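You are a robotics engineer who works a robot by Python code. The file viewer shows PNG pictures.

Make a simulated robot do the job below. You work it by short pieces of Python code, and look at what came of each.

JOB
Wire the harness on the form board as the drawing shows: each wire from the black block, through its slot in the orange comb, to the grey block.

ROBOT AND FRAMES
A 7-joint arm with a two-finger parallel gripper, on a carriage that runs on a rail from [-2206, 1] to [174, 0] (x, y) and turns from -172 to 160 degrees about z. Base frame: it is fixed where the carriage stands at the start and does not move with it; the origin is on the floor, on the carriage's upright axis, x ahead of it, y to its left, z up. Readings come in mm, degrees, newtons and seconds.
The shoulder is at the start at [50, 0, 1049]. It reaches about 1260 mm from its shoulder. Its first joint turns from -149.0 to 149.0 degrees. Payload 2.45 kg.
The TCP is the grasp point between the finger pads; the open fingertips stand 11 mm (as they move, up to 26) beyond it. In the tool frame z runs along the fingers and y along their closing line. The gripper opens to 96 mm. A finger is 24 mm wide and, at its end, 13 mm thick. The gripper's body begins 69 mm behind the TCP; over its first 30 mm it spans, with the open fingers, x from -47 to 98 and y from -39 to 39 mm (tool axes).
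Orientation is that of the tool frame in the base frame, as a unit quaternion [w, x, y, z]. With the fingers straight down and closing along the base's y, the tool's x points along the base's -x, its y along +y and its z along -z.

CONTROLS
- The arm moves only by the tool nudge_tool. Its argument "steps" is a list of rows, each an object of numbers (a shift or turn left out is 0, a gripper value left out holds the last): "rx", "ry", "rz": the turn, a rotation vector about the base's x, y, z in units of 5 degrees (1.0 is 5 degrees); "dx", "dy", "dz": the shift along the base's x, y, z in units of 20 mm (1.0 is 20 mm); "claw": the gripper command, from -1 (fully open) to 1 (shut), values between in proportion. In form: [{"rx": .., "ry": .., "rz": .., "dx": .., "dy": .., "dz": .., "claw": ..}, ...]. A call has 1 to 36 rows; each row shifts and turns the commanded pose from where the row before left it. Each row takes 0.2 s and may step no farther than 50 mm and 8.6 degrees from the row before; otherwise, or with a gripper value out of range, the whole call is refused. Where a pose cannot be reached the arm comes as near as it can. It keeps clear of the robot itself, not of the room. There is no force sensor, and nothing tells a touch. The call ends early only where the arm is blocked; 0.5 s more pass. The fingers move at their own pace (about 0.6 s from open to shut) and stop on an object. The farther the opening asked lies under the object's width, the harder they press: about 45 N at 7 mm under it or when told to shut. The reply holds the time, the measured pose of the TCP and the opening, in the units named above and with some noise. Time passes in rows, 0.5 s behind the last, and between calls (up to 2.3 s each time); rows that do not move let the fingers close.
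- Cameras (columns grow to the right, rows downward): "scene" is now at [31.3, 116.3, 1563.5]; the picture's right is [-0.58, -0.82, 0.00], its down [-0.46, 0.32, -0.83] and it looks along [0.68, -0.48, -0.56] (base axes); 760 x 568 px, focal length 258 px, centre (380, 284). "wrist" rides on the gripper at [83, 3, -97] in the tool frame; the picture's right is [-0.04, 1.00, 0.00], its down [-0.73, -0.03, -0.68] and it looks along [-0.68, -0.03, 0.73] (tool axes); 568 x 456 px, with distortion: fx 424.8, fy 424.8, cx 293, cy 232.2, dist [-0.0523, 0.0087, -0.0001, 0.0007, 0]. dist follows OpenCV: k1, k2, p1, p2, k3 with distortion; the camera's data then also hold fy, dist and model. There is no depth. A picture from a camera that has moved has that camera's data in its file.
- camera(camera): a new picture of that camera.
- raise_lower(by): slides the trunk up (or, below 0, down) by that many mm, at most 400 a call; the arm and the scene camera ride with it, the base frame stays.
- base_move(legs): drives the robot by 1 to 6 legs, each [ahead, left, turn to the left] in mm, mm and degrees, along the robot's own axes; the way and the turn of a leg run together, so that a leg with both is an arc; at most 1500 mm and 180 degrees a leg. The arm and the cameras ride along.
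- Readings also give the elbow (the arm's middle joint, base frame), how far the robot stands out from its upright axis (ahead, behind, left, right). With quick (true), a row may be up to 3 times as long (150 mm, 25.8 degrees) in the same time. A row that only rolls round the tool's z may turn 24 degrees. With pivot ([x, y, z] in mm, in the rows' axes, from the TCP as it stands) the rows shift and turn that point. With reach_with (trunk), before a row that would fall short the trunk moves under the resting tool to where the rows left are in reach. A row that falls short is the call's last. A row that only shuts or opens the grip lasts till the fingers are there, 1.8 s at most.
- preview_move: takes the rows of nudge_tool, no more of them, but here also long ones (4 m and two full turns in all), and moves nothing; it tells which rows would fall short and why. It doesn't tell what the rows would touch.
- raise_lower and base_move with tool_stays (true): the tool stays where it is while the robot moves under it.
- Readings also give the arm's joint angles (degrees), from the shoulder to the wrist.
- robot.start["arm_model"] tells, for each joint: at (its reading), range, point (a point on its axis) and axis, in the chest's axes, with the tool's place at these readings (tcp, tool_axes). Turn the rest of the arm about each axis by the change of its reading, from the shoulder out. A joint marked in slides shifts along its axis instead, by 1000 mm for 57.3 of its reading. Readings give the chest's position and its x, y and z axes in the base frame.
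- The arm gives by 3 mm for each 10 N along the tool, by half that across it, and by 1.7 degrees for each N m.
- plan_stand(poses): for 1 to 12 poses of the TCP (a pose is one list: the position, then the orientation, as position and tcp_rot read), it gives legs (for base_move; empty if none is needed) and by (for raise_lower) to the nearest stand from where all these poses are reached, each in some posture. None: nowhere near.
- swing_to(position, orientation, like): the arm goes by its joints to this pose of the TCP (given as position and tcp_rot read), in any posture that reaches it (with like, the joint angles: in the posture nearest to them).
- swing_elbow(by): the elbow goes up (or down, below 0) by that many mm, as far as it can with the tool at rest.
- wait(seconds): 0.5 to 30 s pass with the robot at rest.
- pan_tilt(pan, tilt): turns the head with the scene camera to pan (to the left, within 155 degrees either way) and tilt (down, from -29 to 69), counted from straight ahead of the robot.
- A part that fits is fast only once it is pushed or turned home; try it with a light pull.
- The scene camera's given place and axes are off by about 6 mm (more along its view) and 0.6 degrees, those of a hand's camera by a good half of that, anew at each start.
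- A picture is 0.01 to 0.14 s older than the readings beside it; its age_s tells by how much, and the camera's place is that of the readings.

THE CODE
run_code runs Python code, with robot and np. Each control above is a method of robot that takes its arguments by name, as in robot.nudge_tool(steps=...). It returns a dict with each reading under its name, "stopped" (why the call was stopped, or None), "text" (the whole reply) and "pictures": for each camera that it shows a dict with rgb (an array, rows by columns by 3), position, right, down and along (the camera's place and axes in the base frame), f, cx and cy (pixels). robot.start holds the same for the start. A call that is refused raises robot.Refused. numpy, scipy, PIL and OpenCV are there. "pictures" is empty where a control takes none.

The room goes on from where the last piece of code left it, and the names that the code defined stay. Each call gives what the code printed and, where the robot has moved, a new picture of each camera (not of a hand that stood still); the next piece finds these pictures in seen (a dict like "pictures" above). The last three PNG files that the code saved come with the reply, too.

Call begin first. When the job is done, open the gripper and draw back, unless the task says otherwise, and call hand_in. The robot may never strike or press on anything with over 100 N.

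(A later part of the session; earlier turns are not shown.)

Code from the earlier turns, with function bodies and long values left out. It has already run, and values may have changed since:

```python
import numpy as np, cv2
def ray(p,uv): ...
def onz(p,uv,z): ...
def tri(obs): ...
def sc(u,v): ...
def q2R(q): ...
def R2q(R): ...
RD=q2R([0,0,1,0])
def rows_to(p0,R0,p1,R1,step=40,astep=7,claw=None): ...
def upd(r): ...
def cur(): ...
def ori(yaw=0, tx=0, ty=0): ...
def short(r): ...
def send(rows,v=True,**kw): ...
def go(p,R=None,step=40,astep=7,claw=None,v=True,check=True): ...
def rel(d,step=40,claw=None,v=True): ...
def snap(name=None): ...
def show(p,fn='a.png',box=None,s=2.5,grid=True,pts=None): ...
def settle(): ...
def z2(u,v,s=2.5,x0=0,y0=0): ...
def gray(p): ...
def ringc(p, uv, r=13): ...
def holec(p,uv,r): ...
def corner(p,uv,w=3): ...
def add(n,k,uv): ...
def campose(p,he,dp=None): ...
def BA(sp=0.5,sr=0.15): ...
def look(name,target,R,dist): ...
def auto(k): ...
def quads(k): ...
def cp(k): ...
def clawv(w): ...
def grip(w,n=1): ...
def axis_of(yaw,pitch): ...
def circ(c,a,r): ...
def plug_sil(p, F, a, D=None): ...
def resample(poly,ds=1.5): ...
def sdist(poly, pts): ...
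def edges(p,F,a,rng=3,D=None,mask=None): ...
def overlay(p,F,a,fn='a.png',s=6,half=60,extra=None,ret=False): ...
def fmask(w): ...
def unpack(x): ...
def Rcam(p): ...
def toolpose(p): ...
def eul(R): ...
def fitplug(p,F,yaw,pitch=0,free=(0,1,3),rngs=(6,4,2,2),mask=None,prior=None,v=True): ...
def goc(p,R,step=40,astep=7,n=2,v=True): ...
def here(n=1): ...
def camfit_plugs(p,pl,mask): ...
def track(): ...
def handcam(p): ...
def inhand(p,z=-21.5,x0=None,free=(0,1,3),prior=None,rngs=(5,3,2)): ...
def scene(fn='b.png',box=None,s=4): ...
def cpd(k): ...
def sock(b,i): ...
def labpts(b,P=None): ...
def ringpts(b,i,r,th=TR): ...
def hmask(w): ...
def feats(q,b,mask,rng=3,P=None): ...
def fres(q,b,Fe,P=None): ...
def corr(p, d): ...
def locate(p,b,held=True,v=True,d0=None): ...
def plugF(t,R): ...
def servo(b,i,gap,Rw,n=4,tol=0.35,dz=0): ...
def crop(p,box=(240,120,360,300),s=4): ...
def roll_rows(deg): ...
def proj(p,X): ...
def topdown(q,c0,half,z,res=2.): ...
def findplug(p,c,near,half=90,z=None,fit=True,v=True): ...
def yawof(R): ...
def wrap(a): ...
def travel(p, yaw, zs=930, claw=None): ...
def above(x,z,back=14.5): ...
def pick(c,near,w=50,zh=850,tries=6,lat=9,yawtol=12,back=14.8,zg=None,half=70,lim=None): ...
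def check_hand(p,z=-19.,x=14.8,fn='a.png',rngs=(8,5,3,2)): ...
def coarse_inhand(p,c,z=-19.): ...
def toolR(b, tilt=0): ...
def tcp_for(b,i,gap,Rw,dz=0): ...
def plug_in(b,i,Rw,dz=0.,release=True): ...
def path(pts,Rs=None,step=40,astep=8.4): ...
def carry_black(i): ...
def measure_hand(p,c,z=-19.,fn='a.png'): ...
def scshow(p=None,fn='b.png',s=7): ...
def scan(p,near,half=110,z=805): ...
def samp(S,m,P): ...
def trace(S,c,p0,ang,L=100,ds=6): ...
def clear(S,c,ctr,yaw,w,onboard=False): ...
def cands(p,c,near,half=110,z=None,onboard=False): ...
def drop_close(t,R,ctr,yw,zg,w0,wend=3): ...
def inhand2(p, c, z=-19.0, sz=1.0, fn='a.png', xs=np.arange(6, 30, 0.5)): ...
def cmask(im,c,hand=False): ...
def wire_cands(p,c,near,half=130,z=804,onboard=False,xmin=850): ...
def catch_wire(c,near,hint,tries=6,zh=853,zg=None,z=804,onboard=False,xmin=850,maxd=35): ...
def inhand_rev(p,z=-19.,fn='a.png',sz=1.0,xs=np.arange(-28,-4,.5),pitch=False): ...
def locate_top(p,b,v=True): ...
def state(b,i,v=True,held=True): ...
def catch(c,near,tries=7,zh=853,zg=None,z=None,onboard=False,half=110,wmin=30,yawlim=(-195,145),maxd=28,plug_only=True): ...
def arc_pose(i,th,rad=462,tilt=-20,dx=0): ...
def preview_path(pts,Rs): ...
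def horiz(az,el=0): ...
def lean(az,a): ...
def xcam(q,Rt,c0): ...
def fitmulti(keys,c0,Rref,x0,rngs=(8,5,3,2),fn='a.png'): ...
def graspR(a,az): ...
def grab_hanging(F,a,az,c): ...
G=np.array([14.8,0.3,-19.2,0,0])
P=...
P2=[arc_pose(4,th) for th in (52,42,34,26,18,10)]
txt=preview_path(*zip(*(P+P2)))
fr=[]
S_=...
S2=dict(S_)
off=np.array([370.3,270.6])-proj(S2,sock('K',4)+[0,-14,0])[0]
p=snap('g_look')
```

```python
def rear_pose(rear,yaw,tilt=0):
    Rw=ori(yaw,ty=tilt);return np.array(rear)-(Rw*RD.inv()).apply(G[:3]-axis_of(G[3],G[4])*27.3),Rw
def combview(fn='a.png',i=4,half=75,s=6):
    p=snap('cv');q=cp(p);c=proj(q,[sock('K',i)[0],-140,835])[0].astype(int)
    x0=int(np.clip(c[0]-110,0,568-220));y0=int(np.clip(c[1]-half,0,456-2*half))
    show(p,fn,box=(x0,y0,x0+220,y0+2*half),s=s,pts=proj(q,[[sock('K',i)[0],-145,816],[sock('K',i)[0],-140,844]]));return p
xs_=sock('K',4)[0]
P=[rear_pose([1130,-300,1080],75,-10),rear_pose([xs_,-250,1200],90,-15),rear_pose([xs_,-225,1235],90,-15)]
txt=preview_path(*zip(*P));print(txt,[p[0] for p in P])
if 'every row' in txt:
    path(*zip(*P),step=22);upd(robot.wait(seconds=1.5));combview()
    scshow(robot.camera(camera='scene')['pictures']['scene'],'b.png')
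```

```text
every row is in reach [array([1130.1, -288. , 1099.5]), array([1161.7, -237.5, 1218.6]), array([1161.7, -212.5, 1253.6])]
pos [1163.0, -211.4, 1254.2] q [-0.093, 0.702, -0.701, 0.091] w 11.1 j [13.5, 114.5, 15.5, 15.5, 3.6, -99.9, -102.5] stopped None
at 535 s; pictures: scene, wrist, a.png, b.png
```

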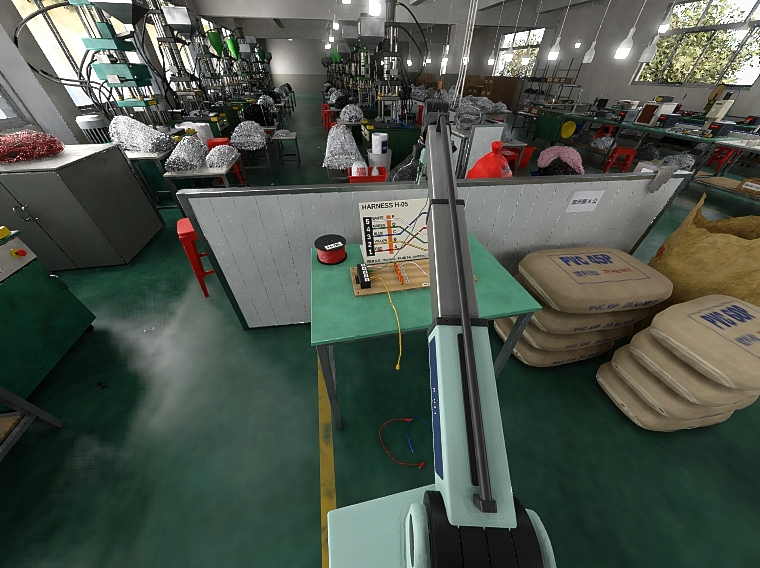

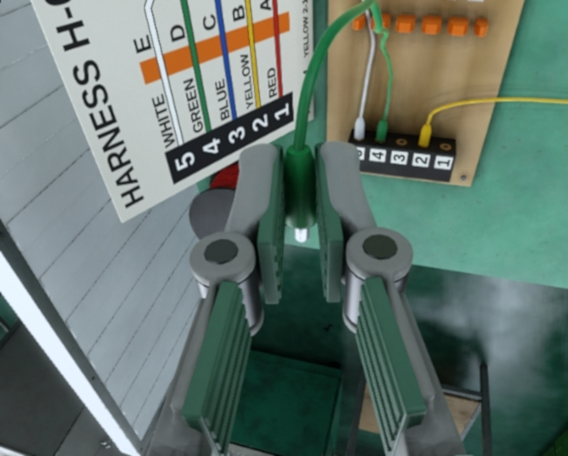

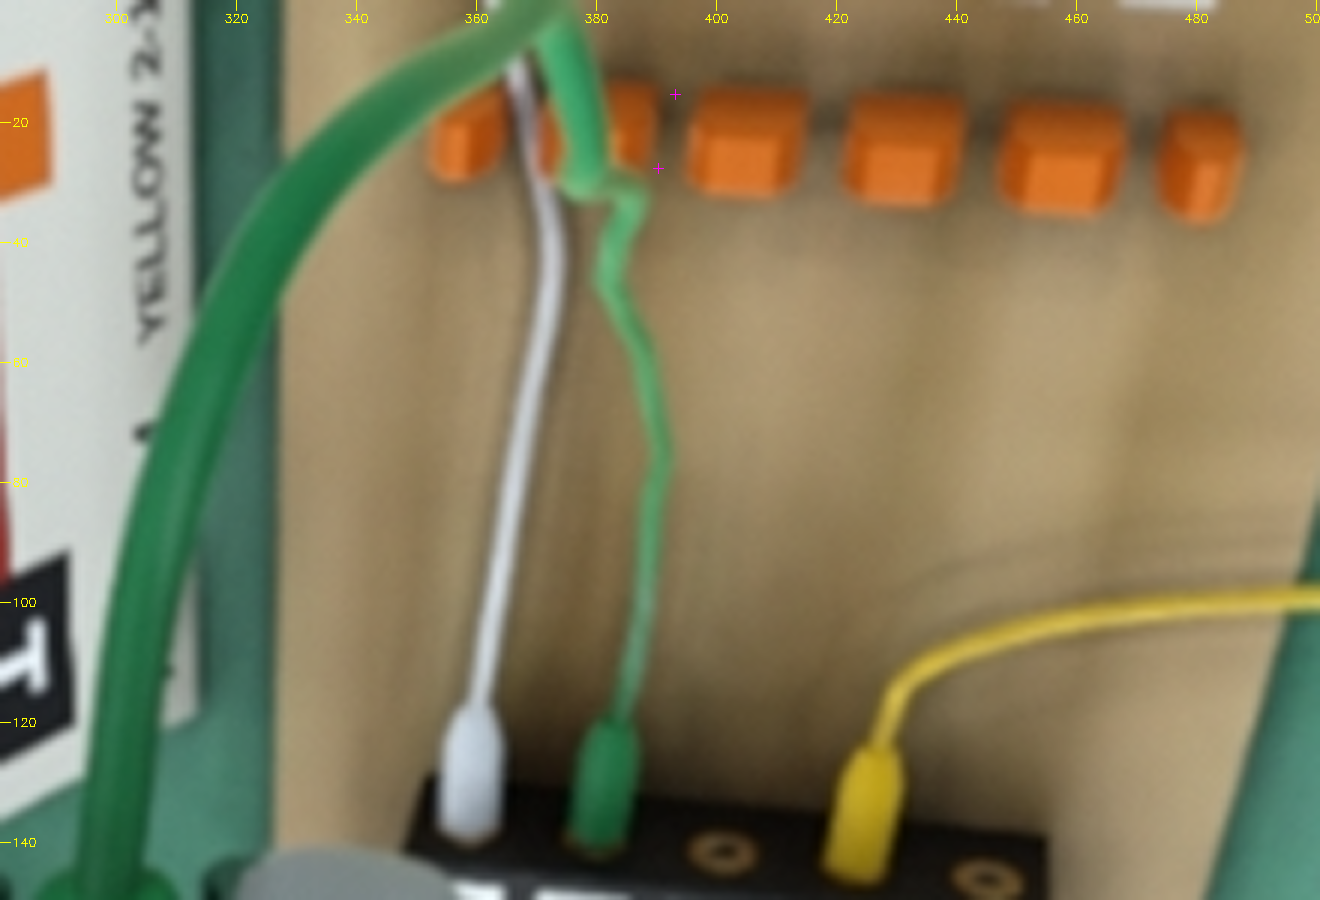

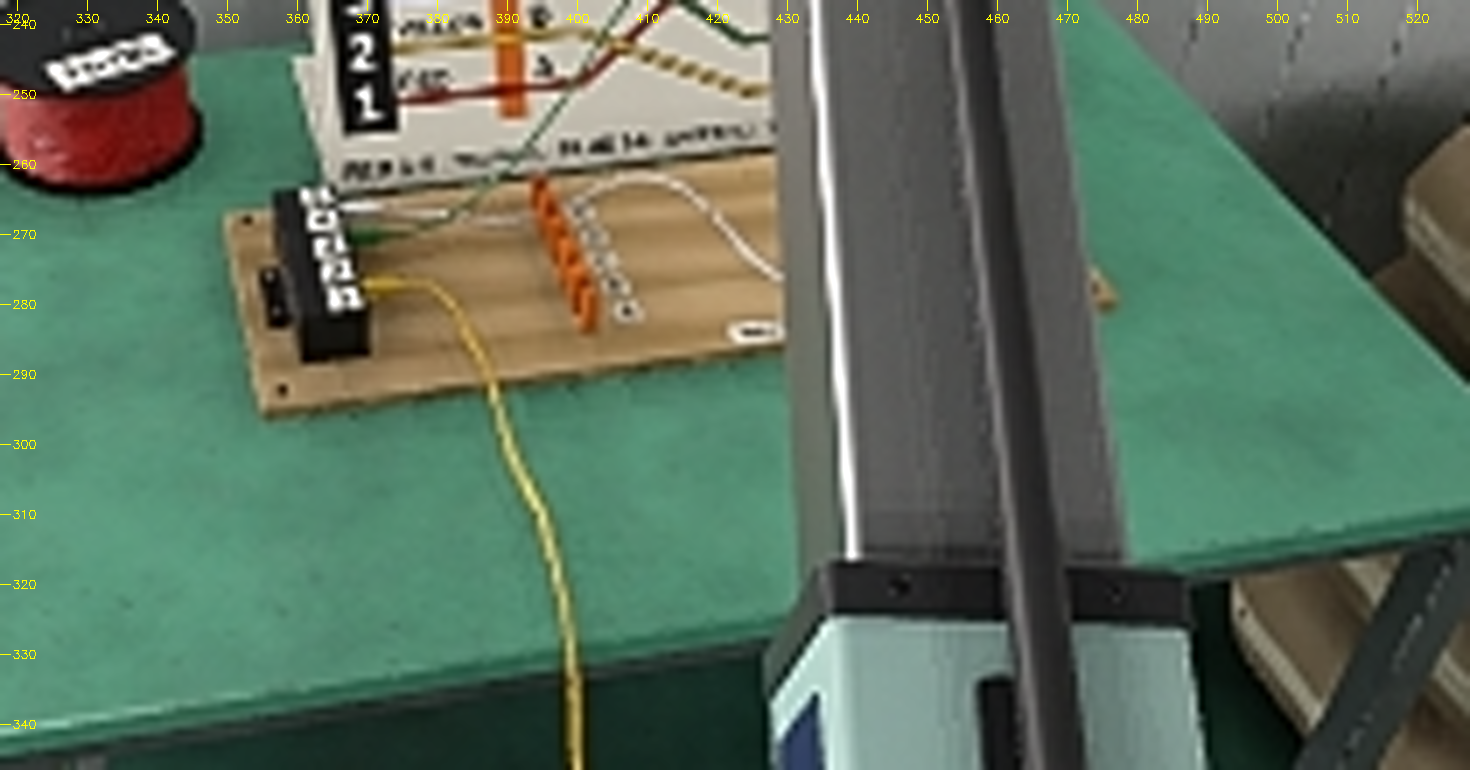

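```python
path(*zip(*[rear_pose([xs_,-310,1160],90,-12)]),step=14);settle();combview('a.png')
path(*zip(*[rear_pose([xs_,-345,1105],90,-12)]),step=10);settle();combview('b.png')
scshow(robot.camera(camera='scene')['pictures']['scene'],'c.png')
```

```text
pos [1161.3, -298.2, 1178.7] q [0.073, -0.702, 0.704, -0.075] w 11.1 j [18.4, 109.9, 15.6, 15.6, 3.7, -98.4, -107.3] stopped None
pos [1163.9, -331.9, 1123.5] q [0.073, -0.702, 0.704, -0.075] w 11.1 j [20.3, 106.7, 15.4, 15.4, 4.1, -95.4, -109.3] stopped None
at 547 s; pictures: scene, wrist, a.png, b.png, c.png
```

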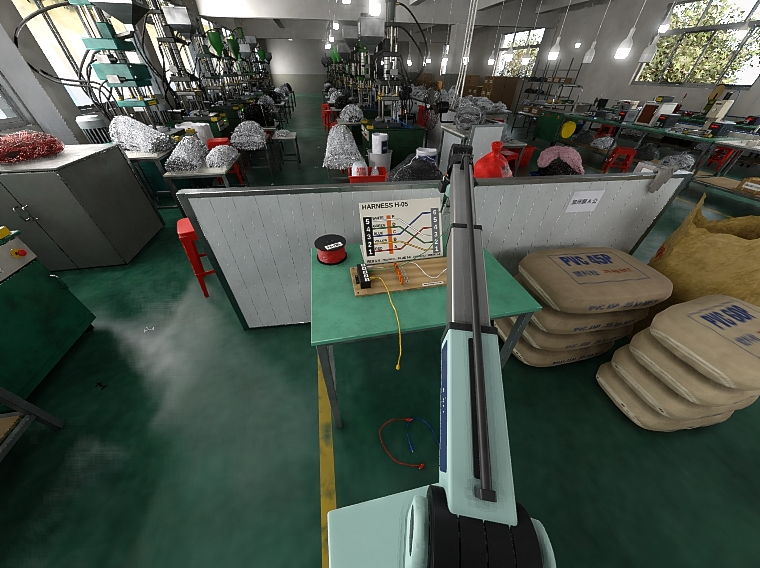

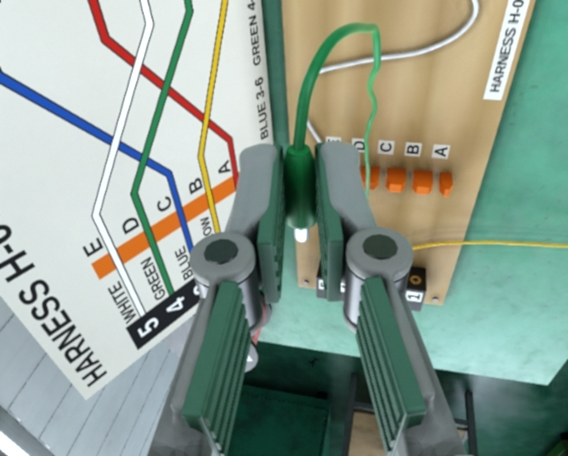

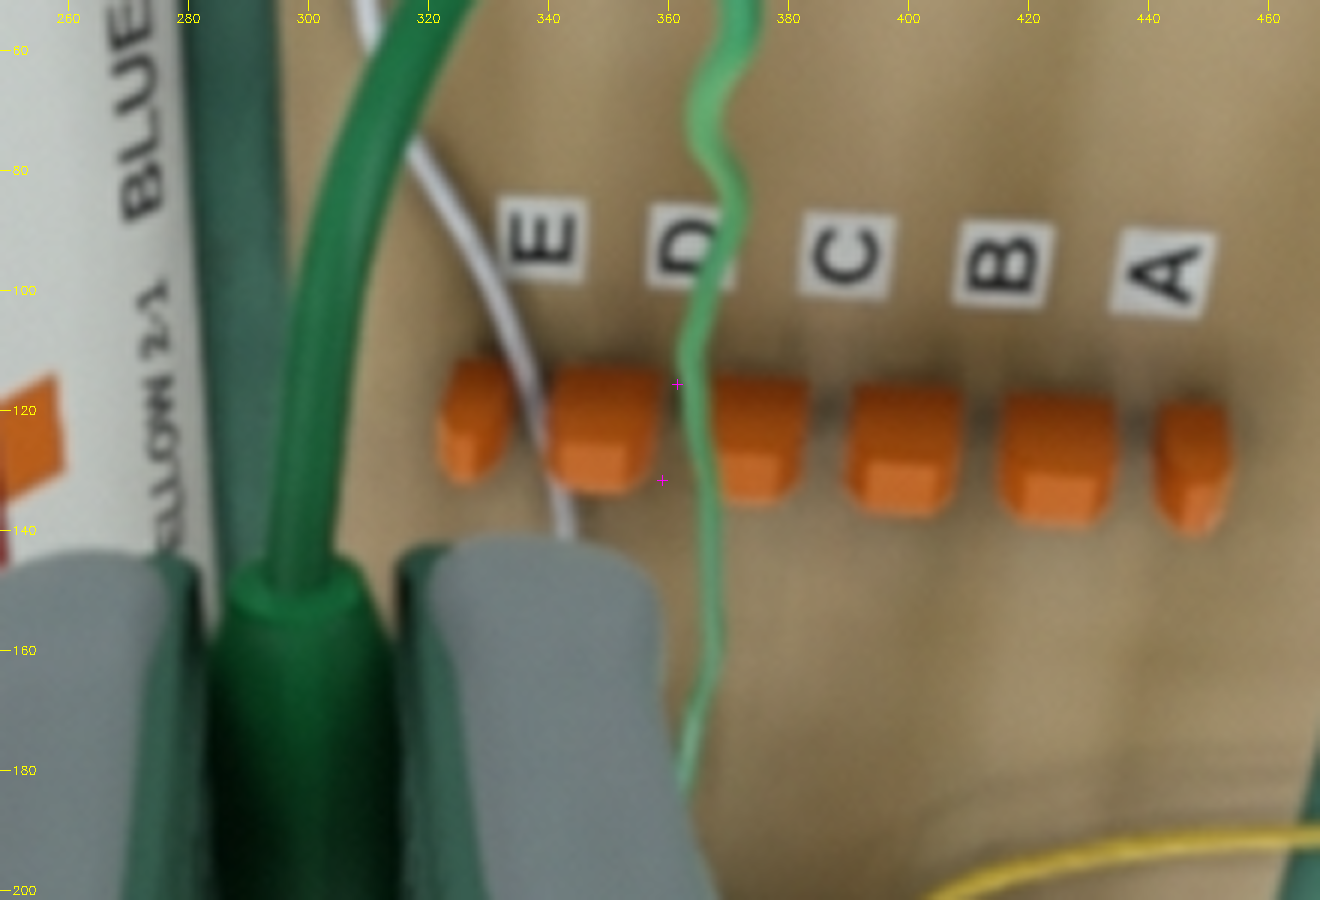

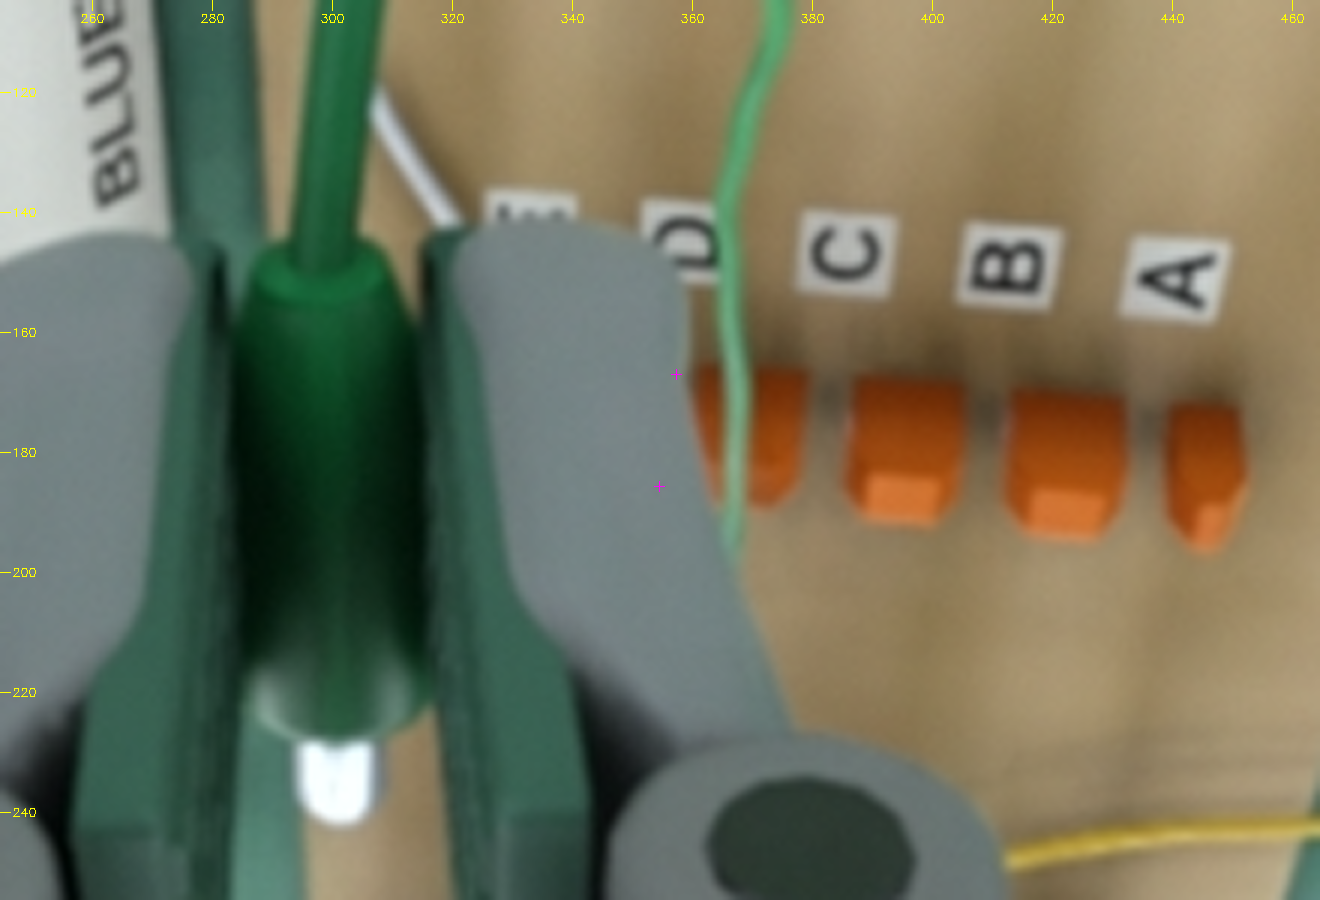

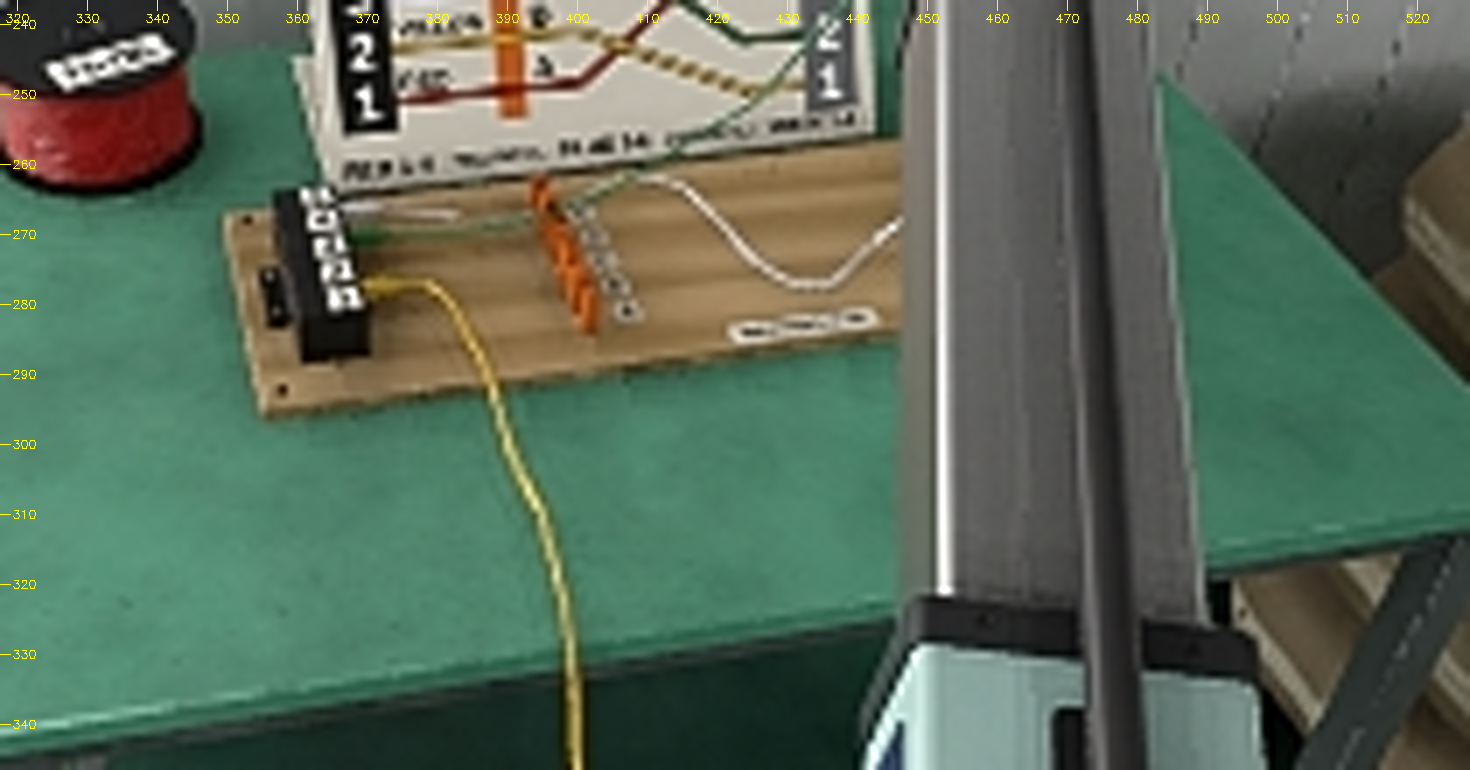

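```python
path(*zip(*[rear_pose([xs_+40,-345,1115],90,-26)]),step=8,astep=3);settle();combview('a.png')
path(*zip(*[rear_pose([xs_+40,-352,1075],90,-26)]),step=8);settle();combview('b.png')
```

```text
pos [1197.6, -332.7, 1132.3] q [-0.159, 0.69, -0.688, 0.157] w 11.1 j [20.7, 106.5, 15.0, 15.0, 9.1, -82.2, -110.1] stopped None
pos [1198.4, -339.6, 1093.1] q [-0.16, 0.69, -0.688, 0.157] w 11.1 j [21.1, 104.2, 14.8, 14.8, 9.4, -80.1, -110.8] stopped None
at 557 s; pictures: scene, wrist, a.png, b.png
```

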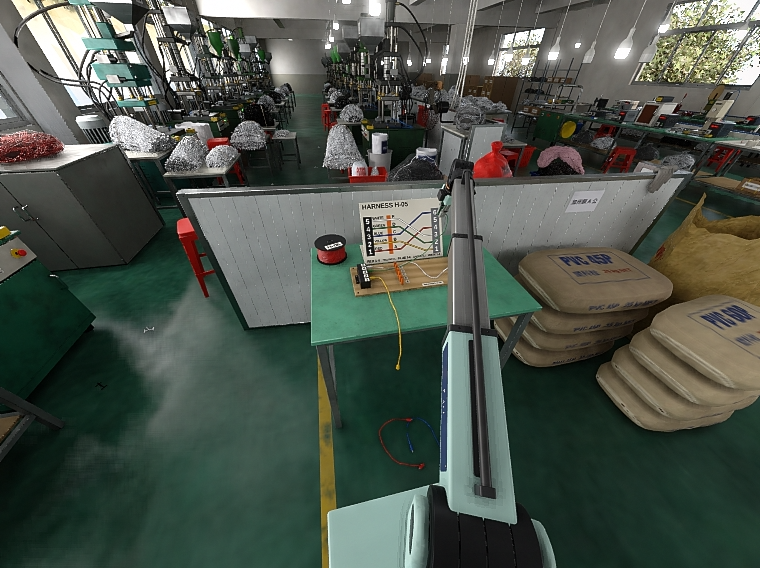

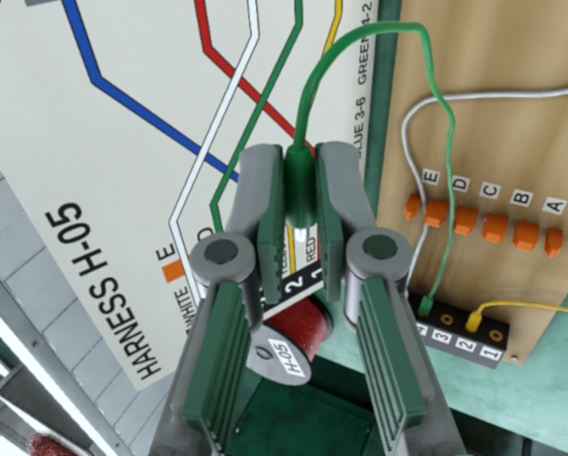

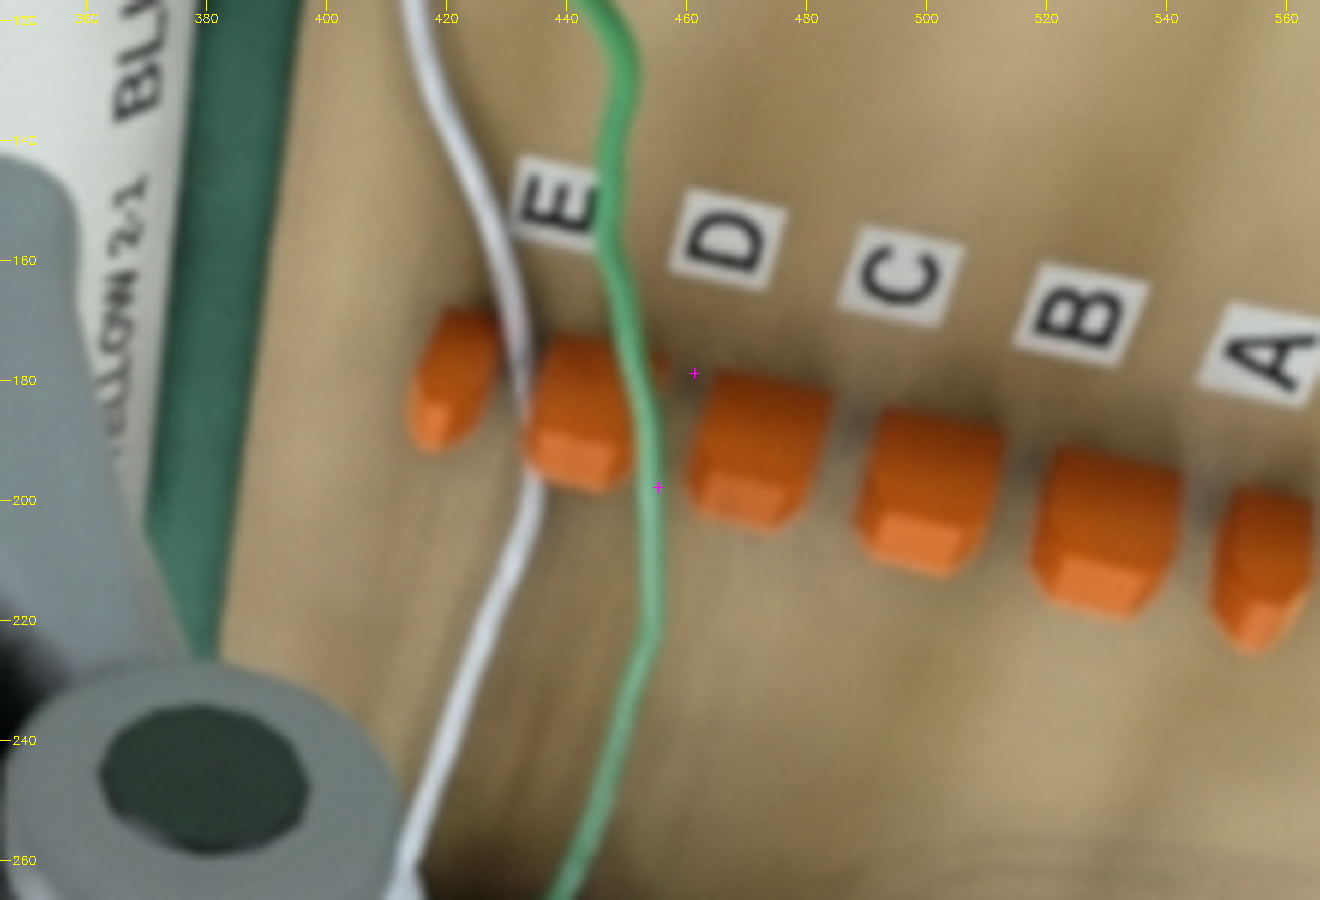

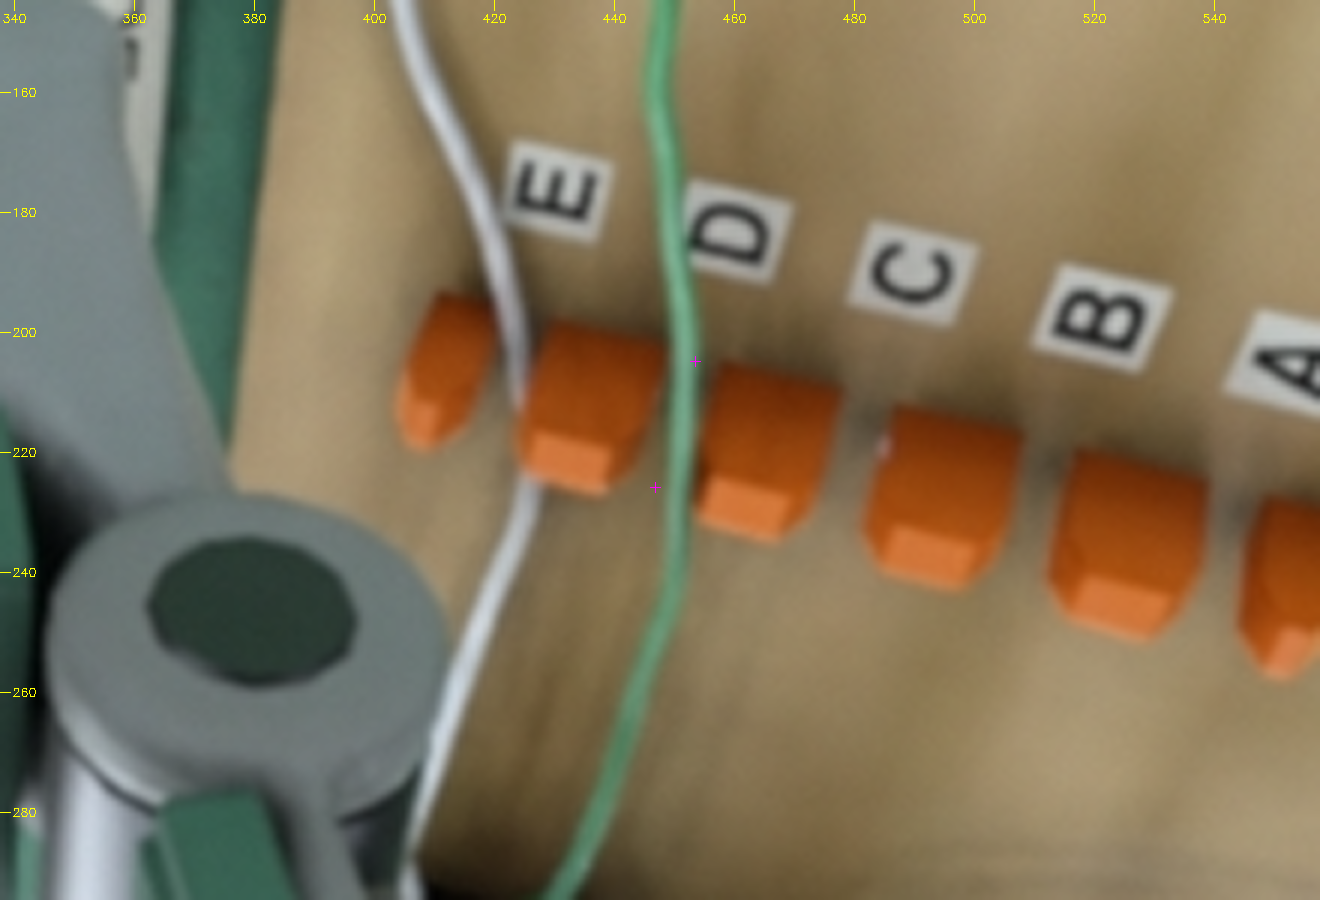

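```python
path(*zip(*[rear_pose([xs_+40,-358,1020],90,-28)]),step=10);settle();combview('a.png')
path(*zip(*[rear_pose([xs_+30,-365,965],90,-30)]),step=10);settle();combview('b.png')
scshow(robot.camera(camera='scene')['pictures']['scene'],'c.png')
```

```text
pos [1196.8, -343.8, 1038.2] q [0.17, -0.684, 0.688, -0.174] w 11.1 j [21.5, 100.8, 14.2, 14.2, 10.0, -74.6, -111.7] stopped None
pos [1188.9, -352.0, 981.6] q [-0.182, 0.684, -0.682, 0.182] w 11.1 j [22.4, 97.4, 13.6, 13.6, 11.7, -69.8, -113.8] stopped None
at 569 s; pictures: scene, wrist, a.png, b.png, c.png
```

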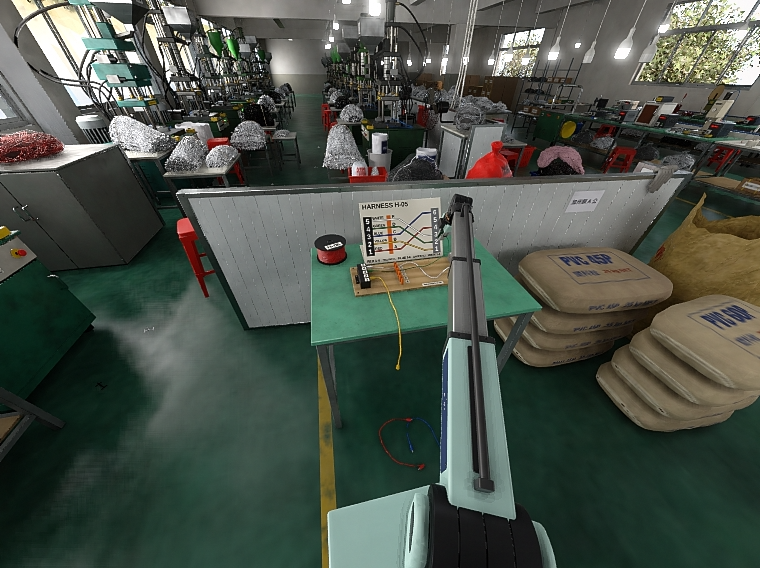

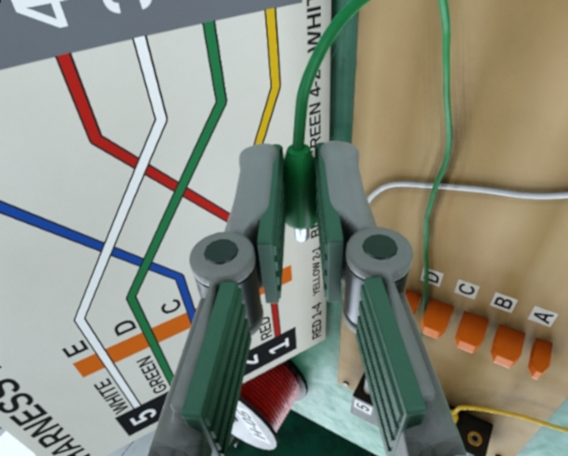

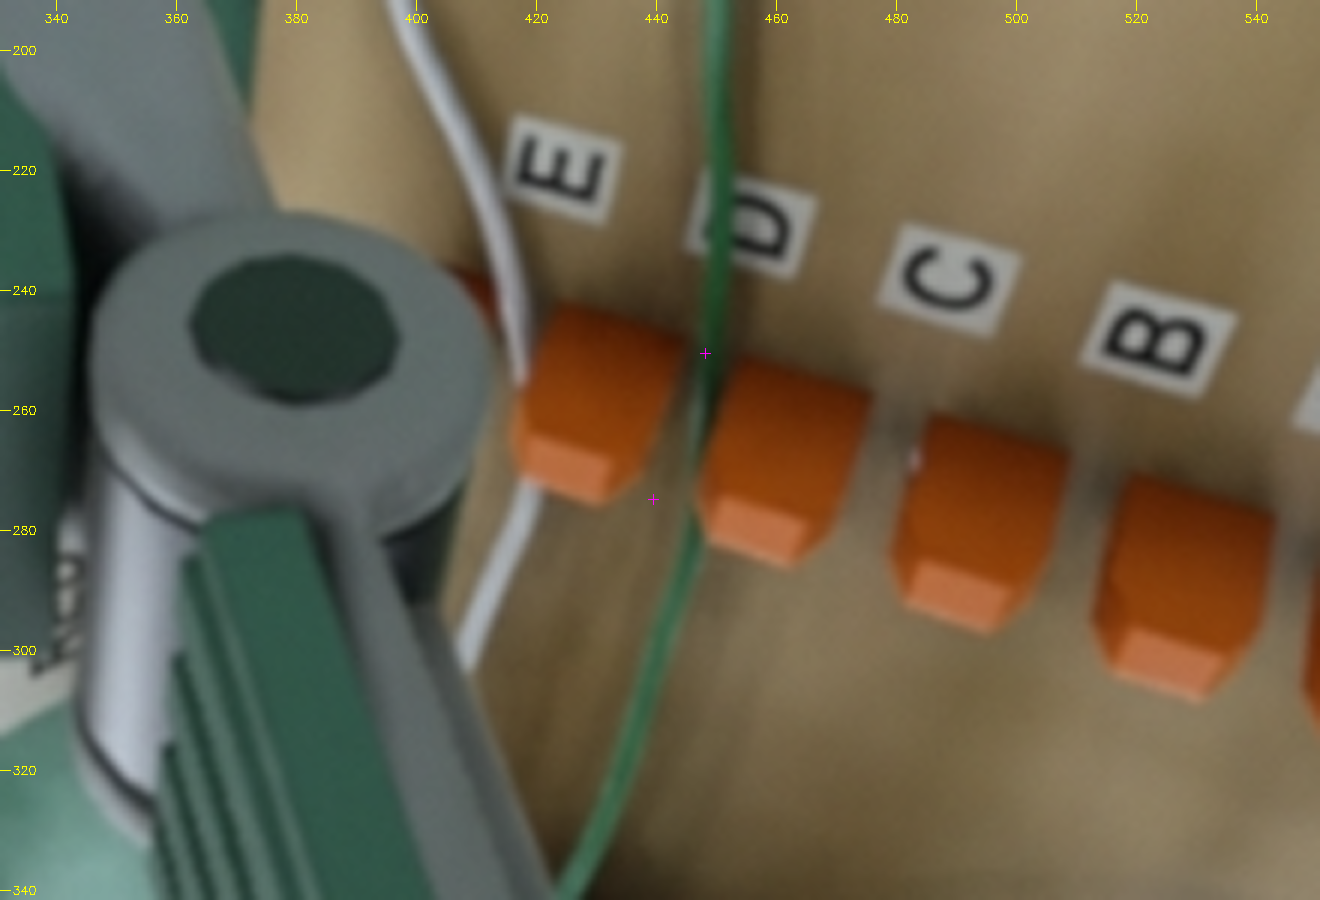

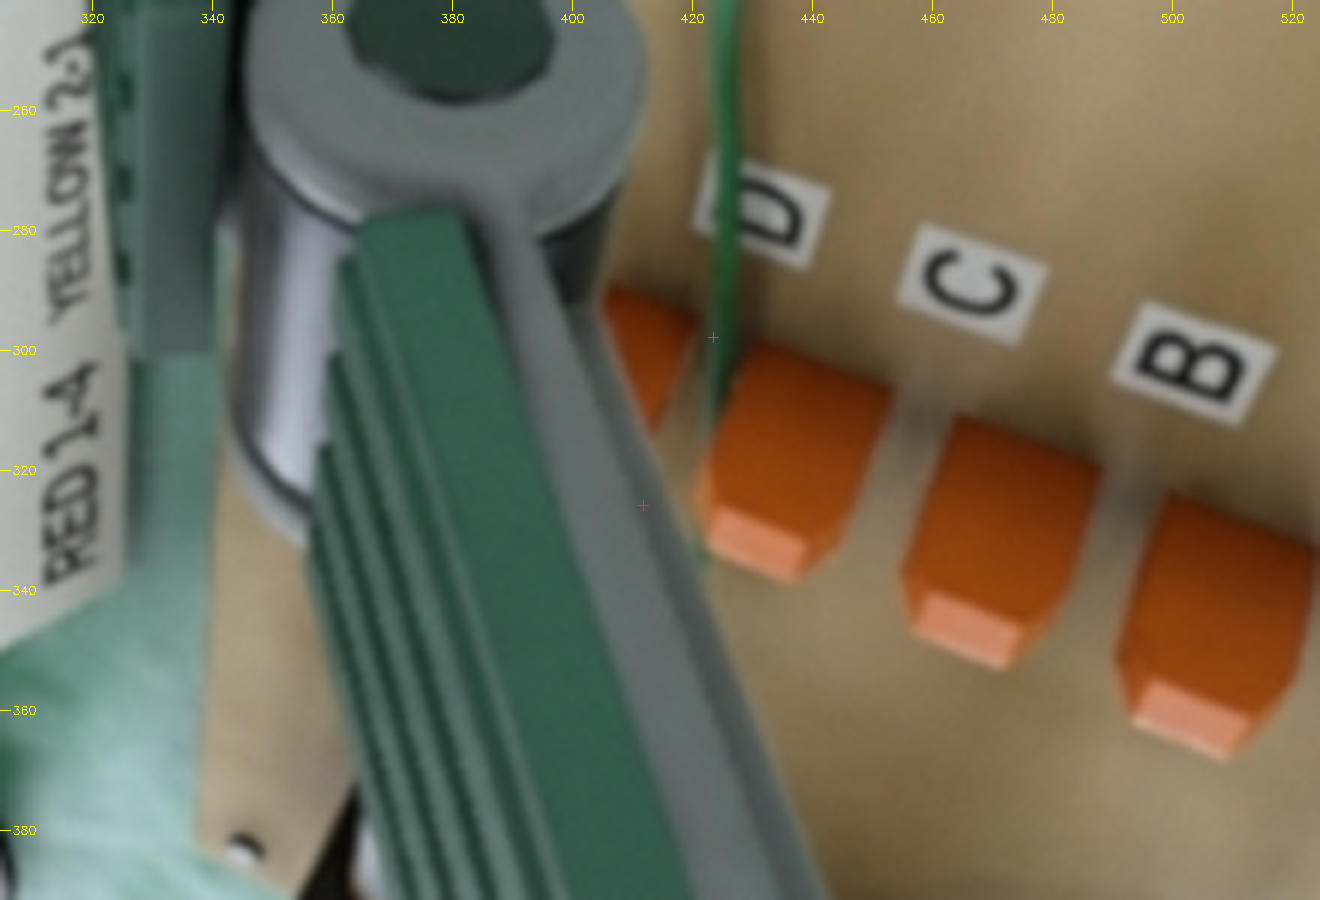

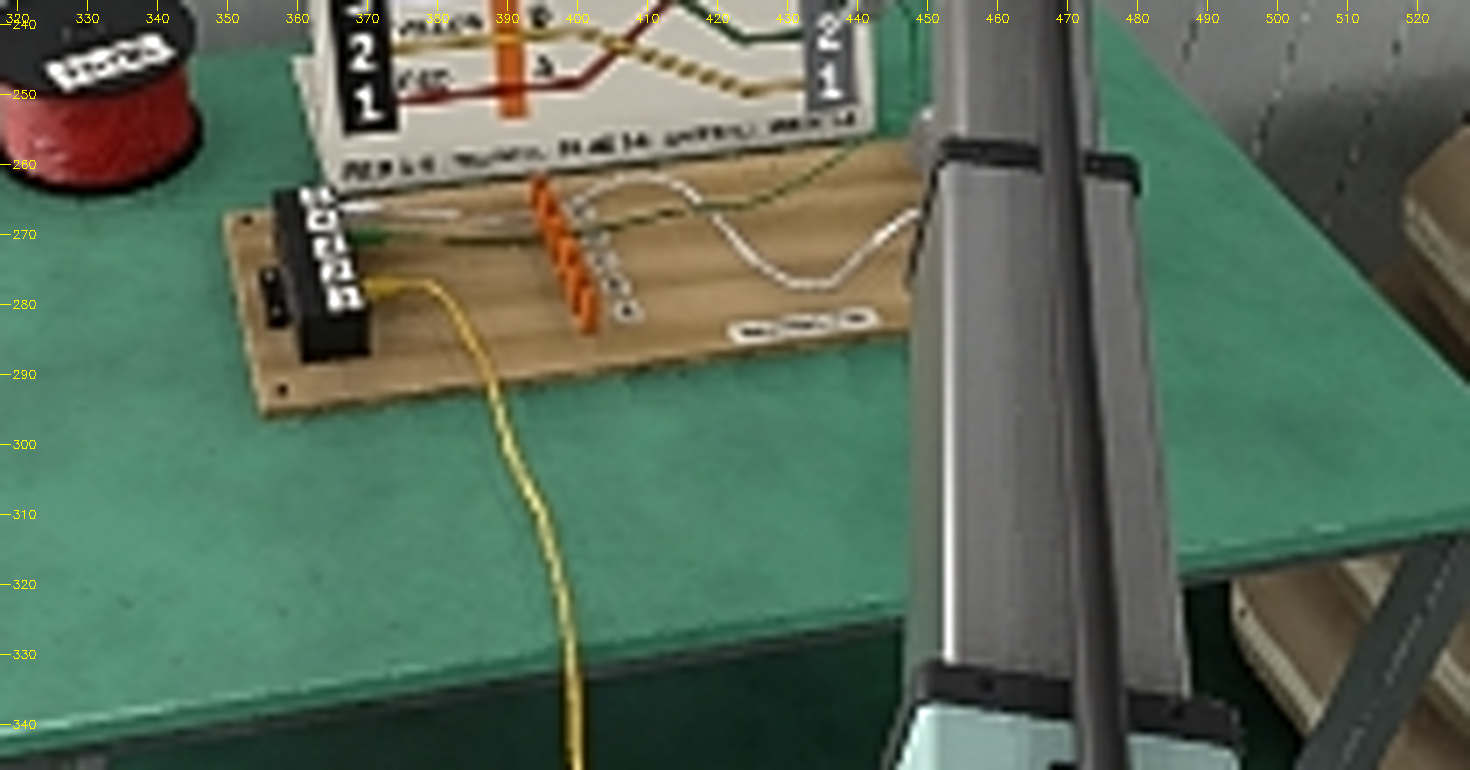

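```python
def turn_to_grey(j,x0,tilt=0):
    Rw=toolR('G',tilt);tg=tcp_for('G',j,24,Rw,2)
    P=[rear_pose([x0-5,-372,955],45,-18),rear_pose([min(x0-10,1175),-395,945],0,-10),rear_pose([(min(x0,1185)+tg[0])/2,-425,935],-50,-8),rear_pose([tg[0],-425,920],-90,min(tilt,-4)),([tg[0],tg[1]+3,895],Rw),(tg,Rw)]
    txt=preview_path(*zip(*P));print(txt)
    if 'every row' in txt: path(*zip(*P),step=14,astep=6)
    return Rw
G=np.array([15.1,0.3,-19.6,0,0])
Rw=turn_to_grey(2,xs_+30)
p=snap('g_g');overlay(handcam(p),G[:3],axis_of(0,0),fn='a.png')
scshow(robot.camera(camera='scene')['pictures']['scene'],'b.png')
```

```text
every row is in reach
pos [1095.5, -386.9, 858.8] q [-0.001, 0.707, 0.707, -0.003] w 11.1 j [23.8, 91.6, 14.2, 14.2, -0.3, -91.9, 66.2] stopped None
at 583 s; pictures: scene, wrist, a.png, b.png
```

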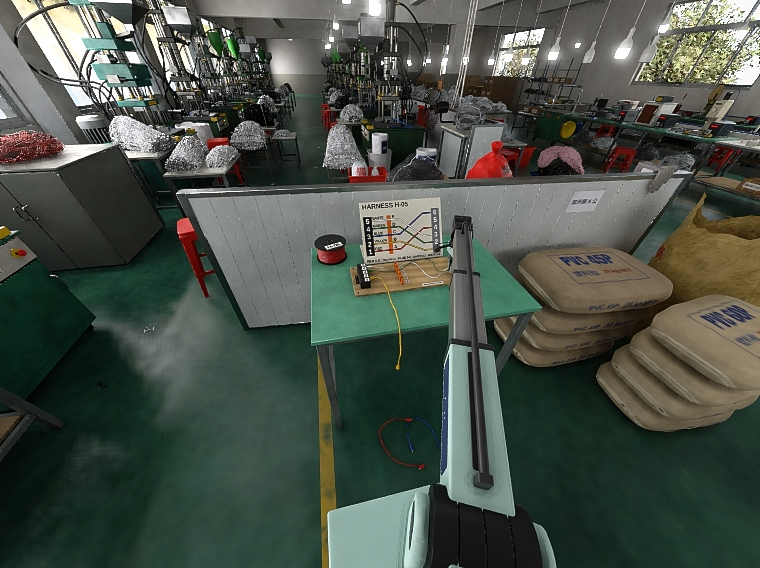

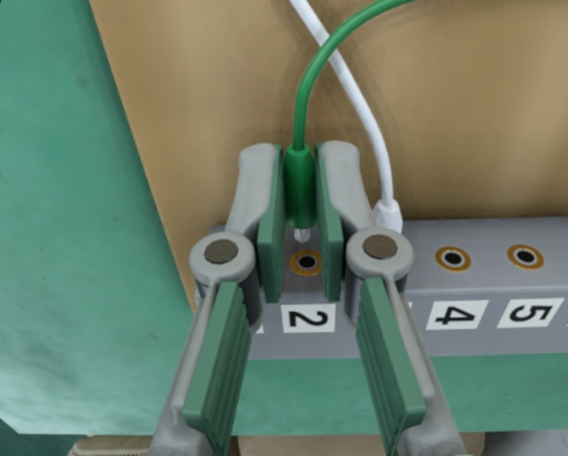

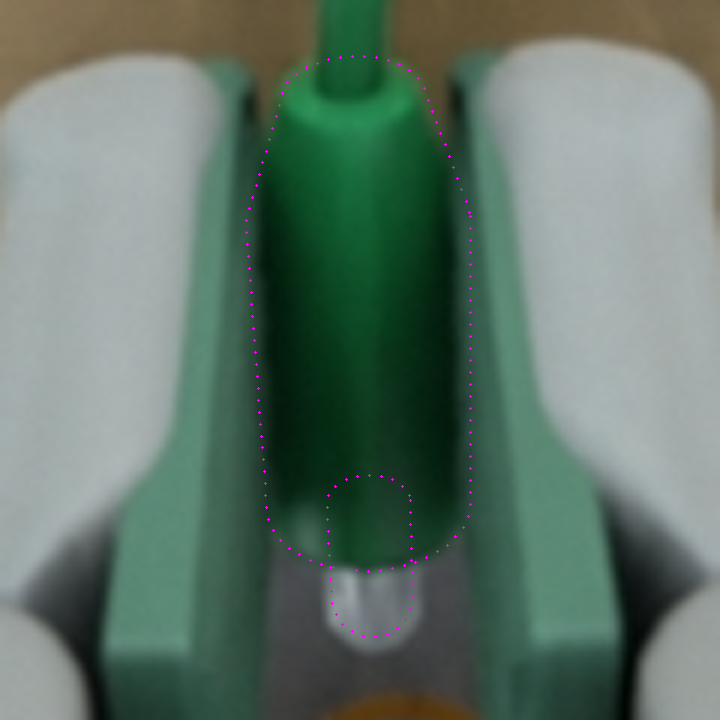

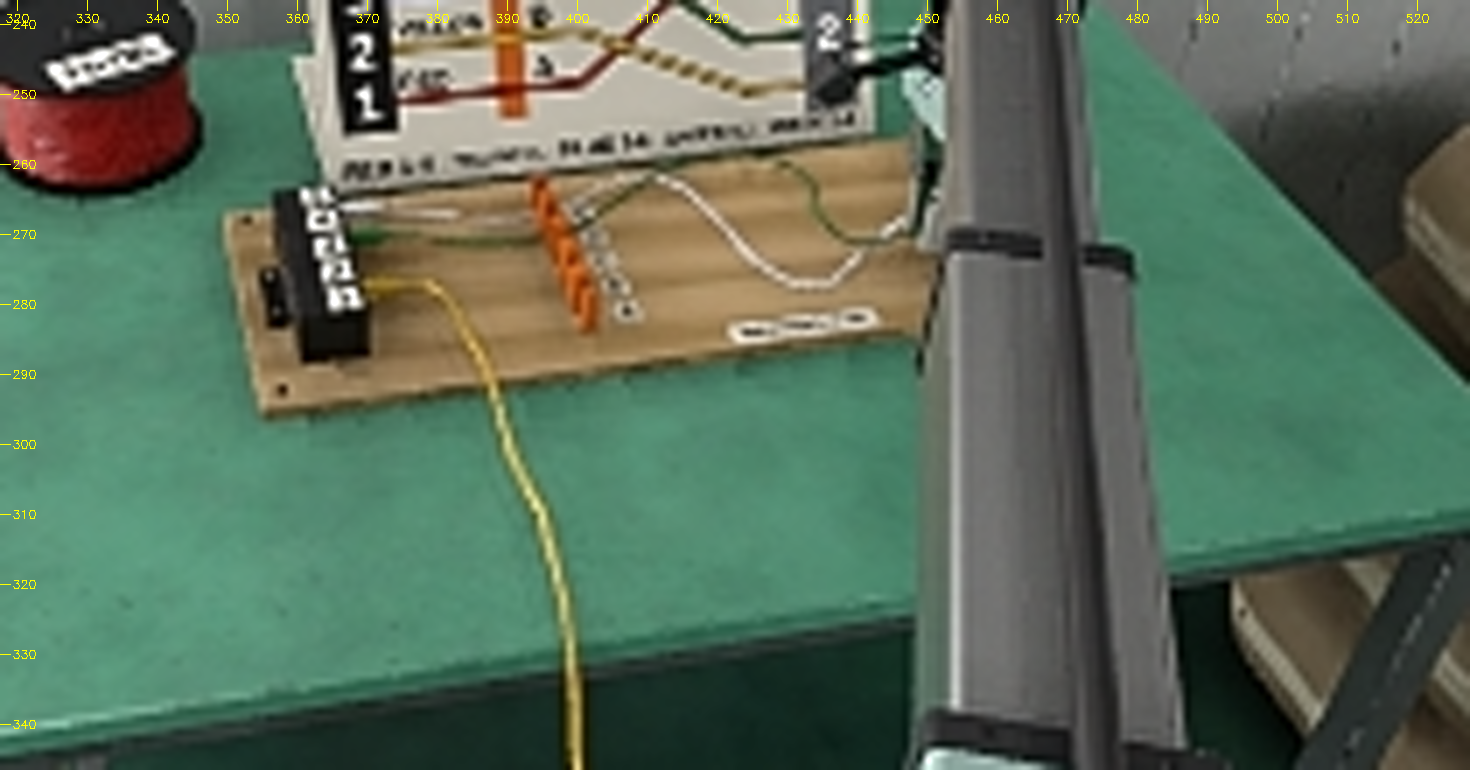

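```python
ok=plug_in('G',2,Rw,dz=-.5)
```

```text
F-sock [-1.76, 24.47, 1.72] axis [0.001, -1.0, -0.002] nf 3 8 d [0.  1.6 0.4] w 11.1
F-sock [0.47, 12.49, -0.05] axis [0.001, -1.0, 0.001] nf 3 6 d [1.1 1.3 0.2] w 11.1
F-sock [-0.27, 6.89, -1.21] axis [0.0, -1.0, -0.003] nf 3 6 d [0.8 0.8 1.2] w 11.1
F-sock [-0.32, 0.04, -1.15] axis [-0.0, -1.0, -0.007] nf 3 7 d [0.2 1.5 0.4] w 11.1
F-sock [-0.32, 0.06, -1.16] axis [-0.003, -1.0, 0.003] nf 3 7 d [-0.1  0.9 -0.6] w 11.1
seated 596.8
at 598 s; pictures: scene, wrist, b.png
```

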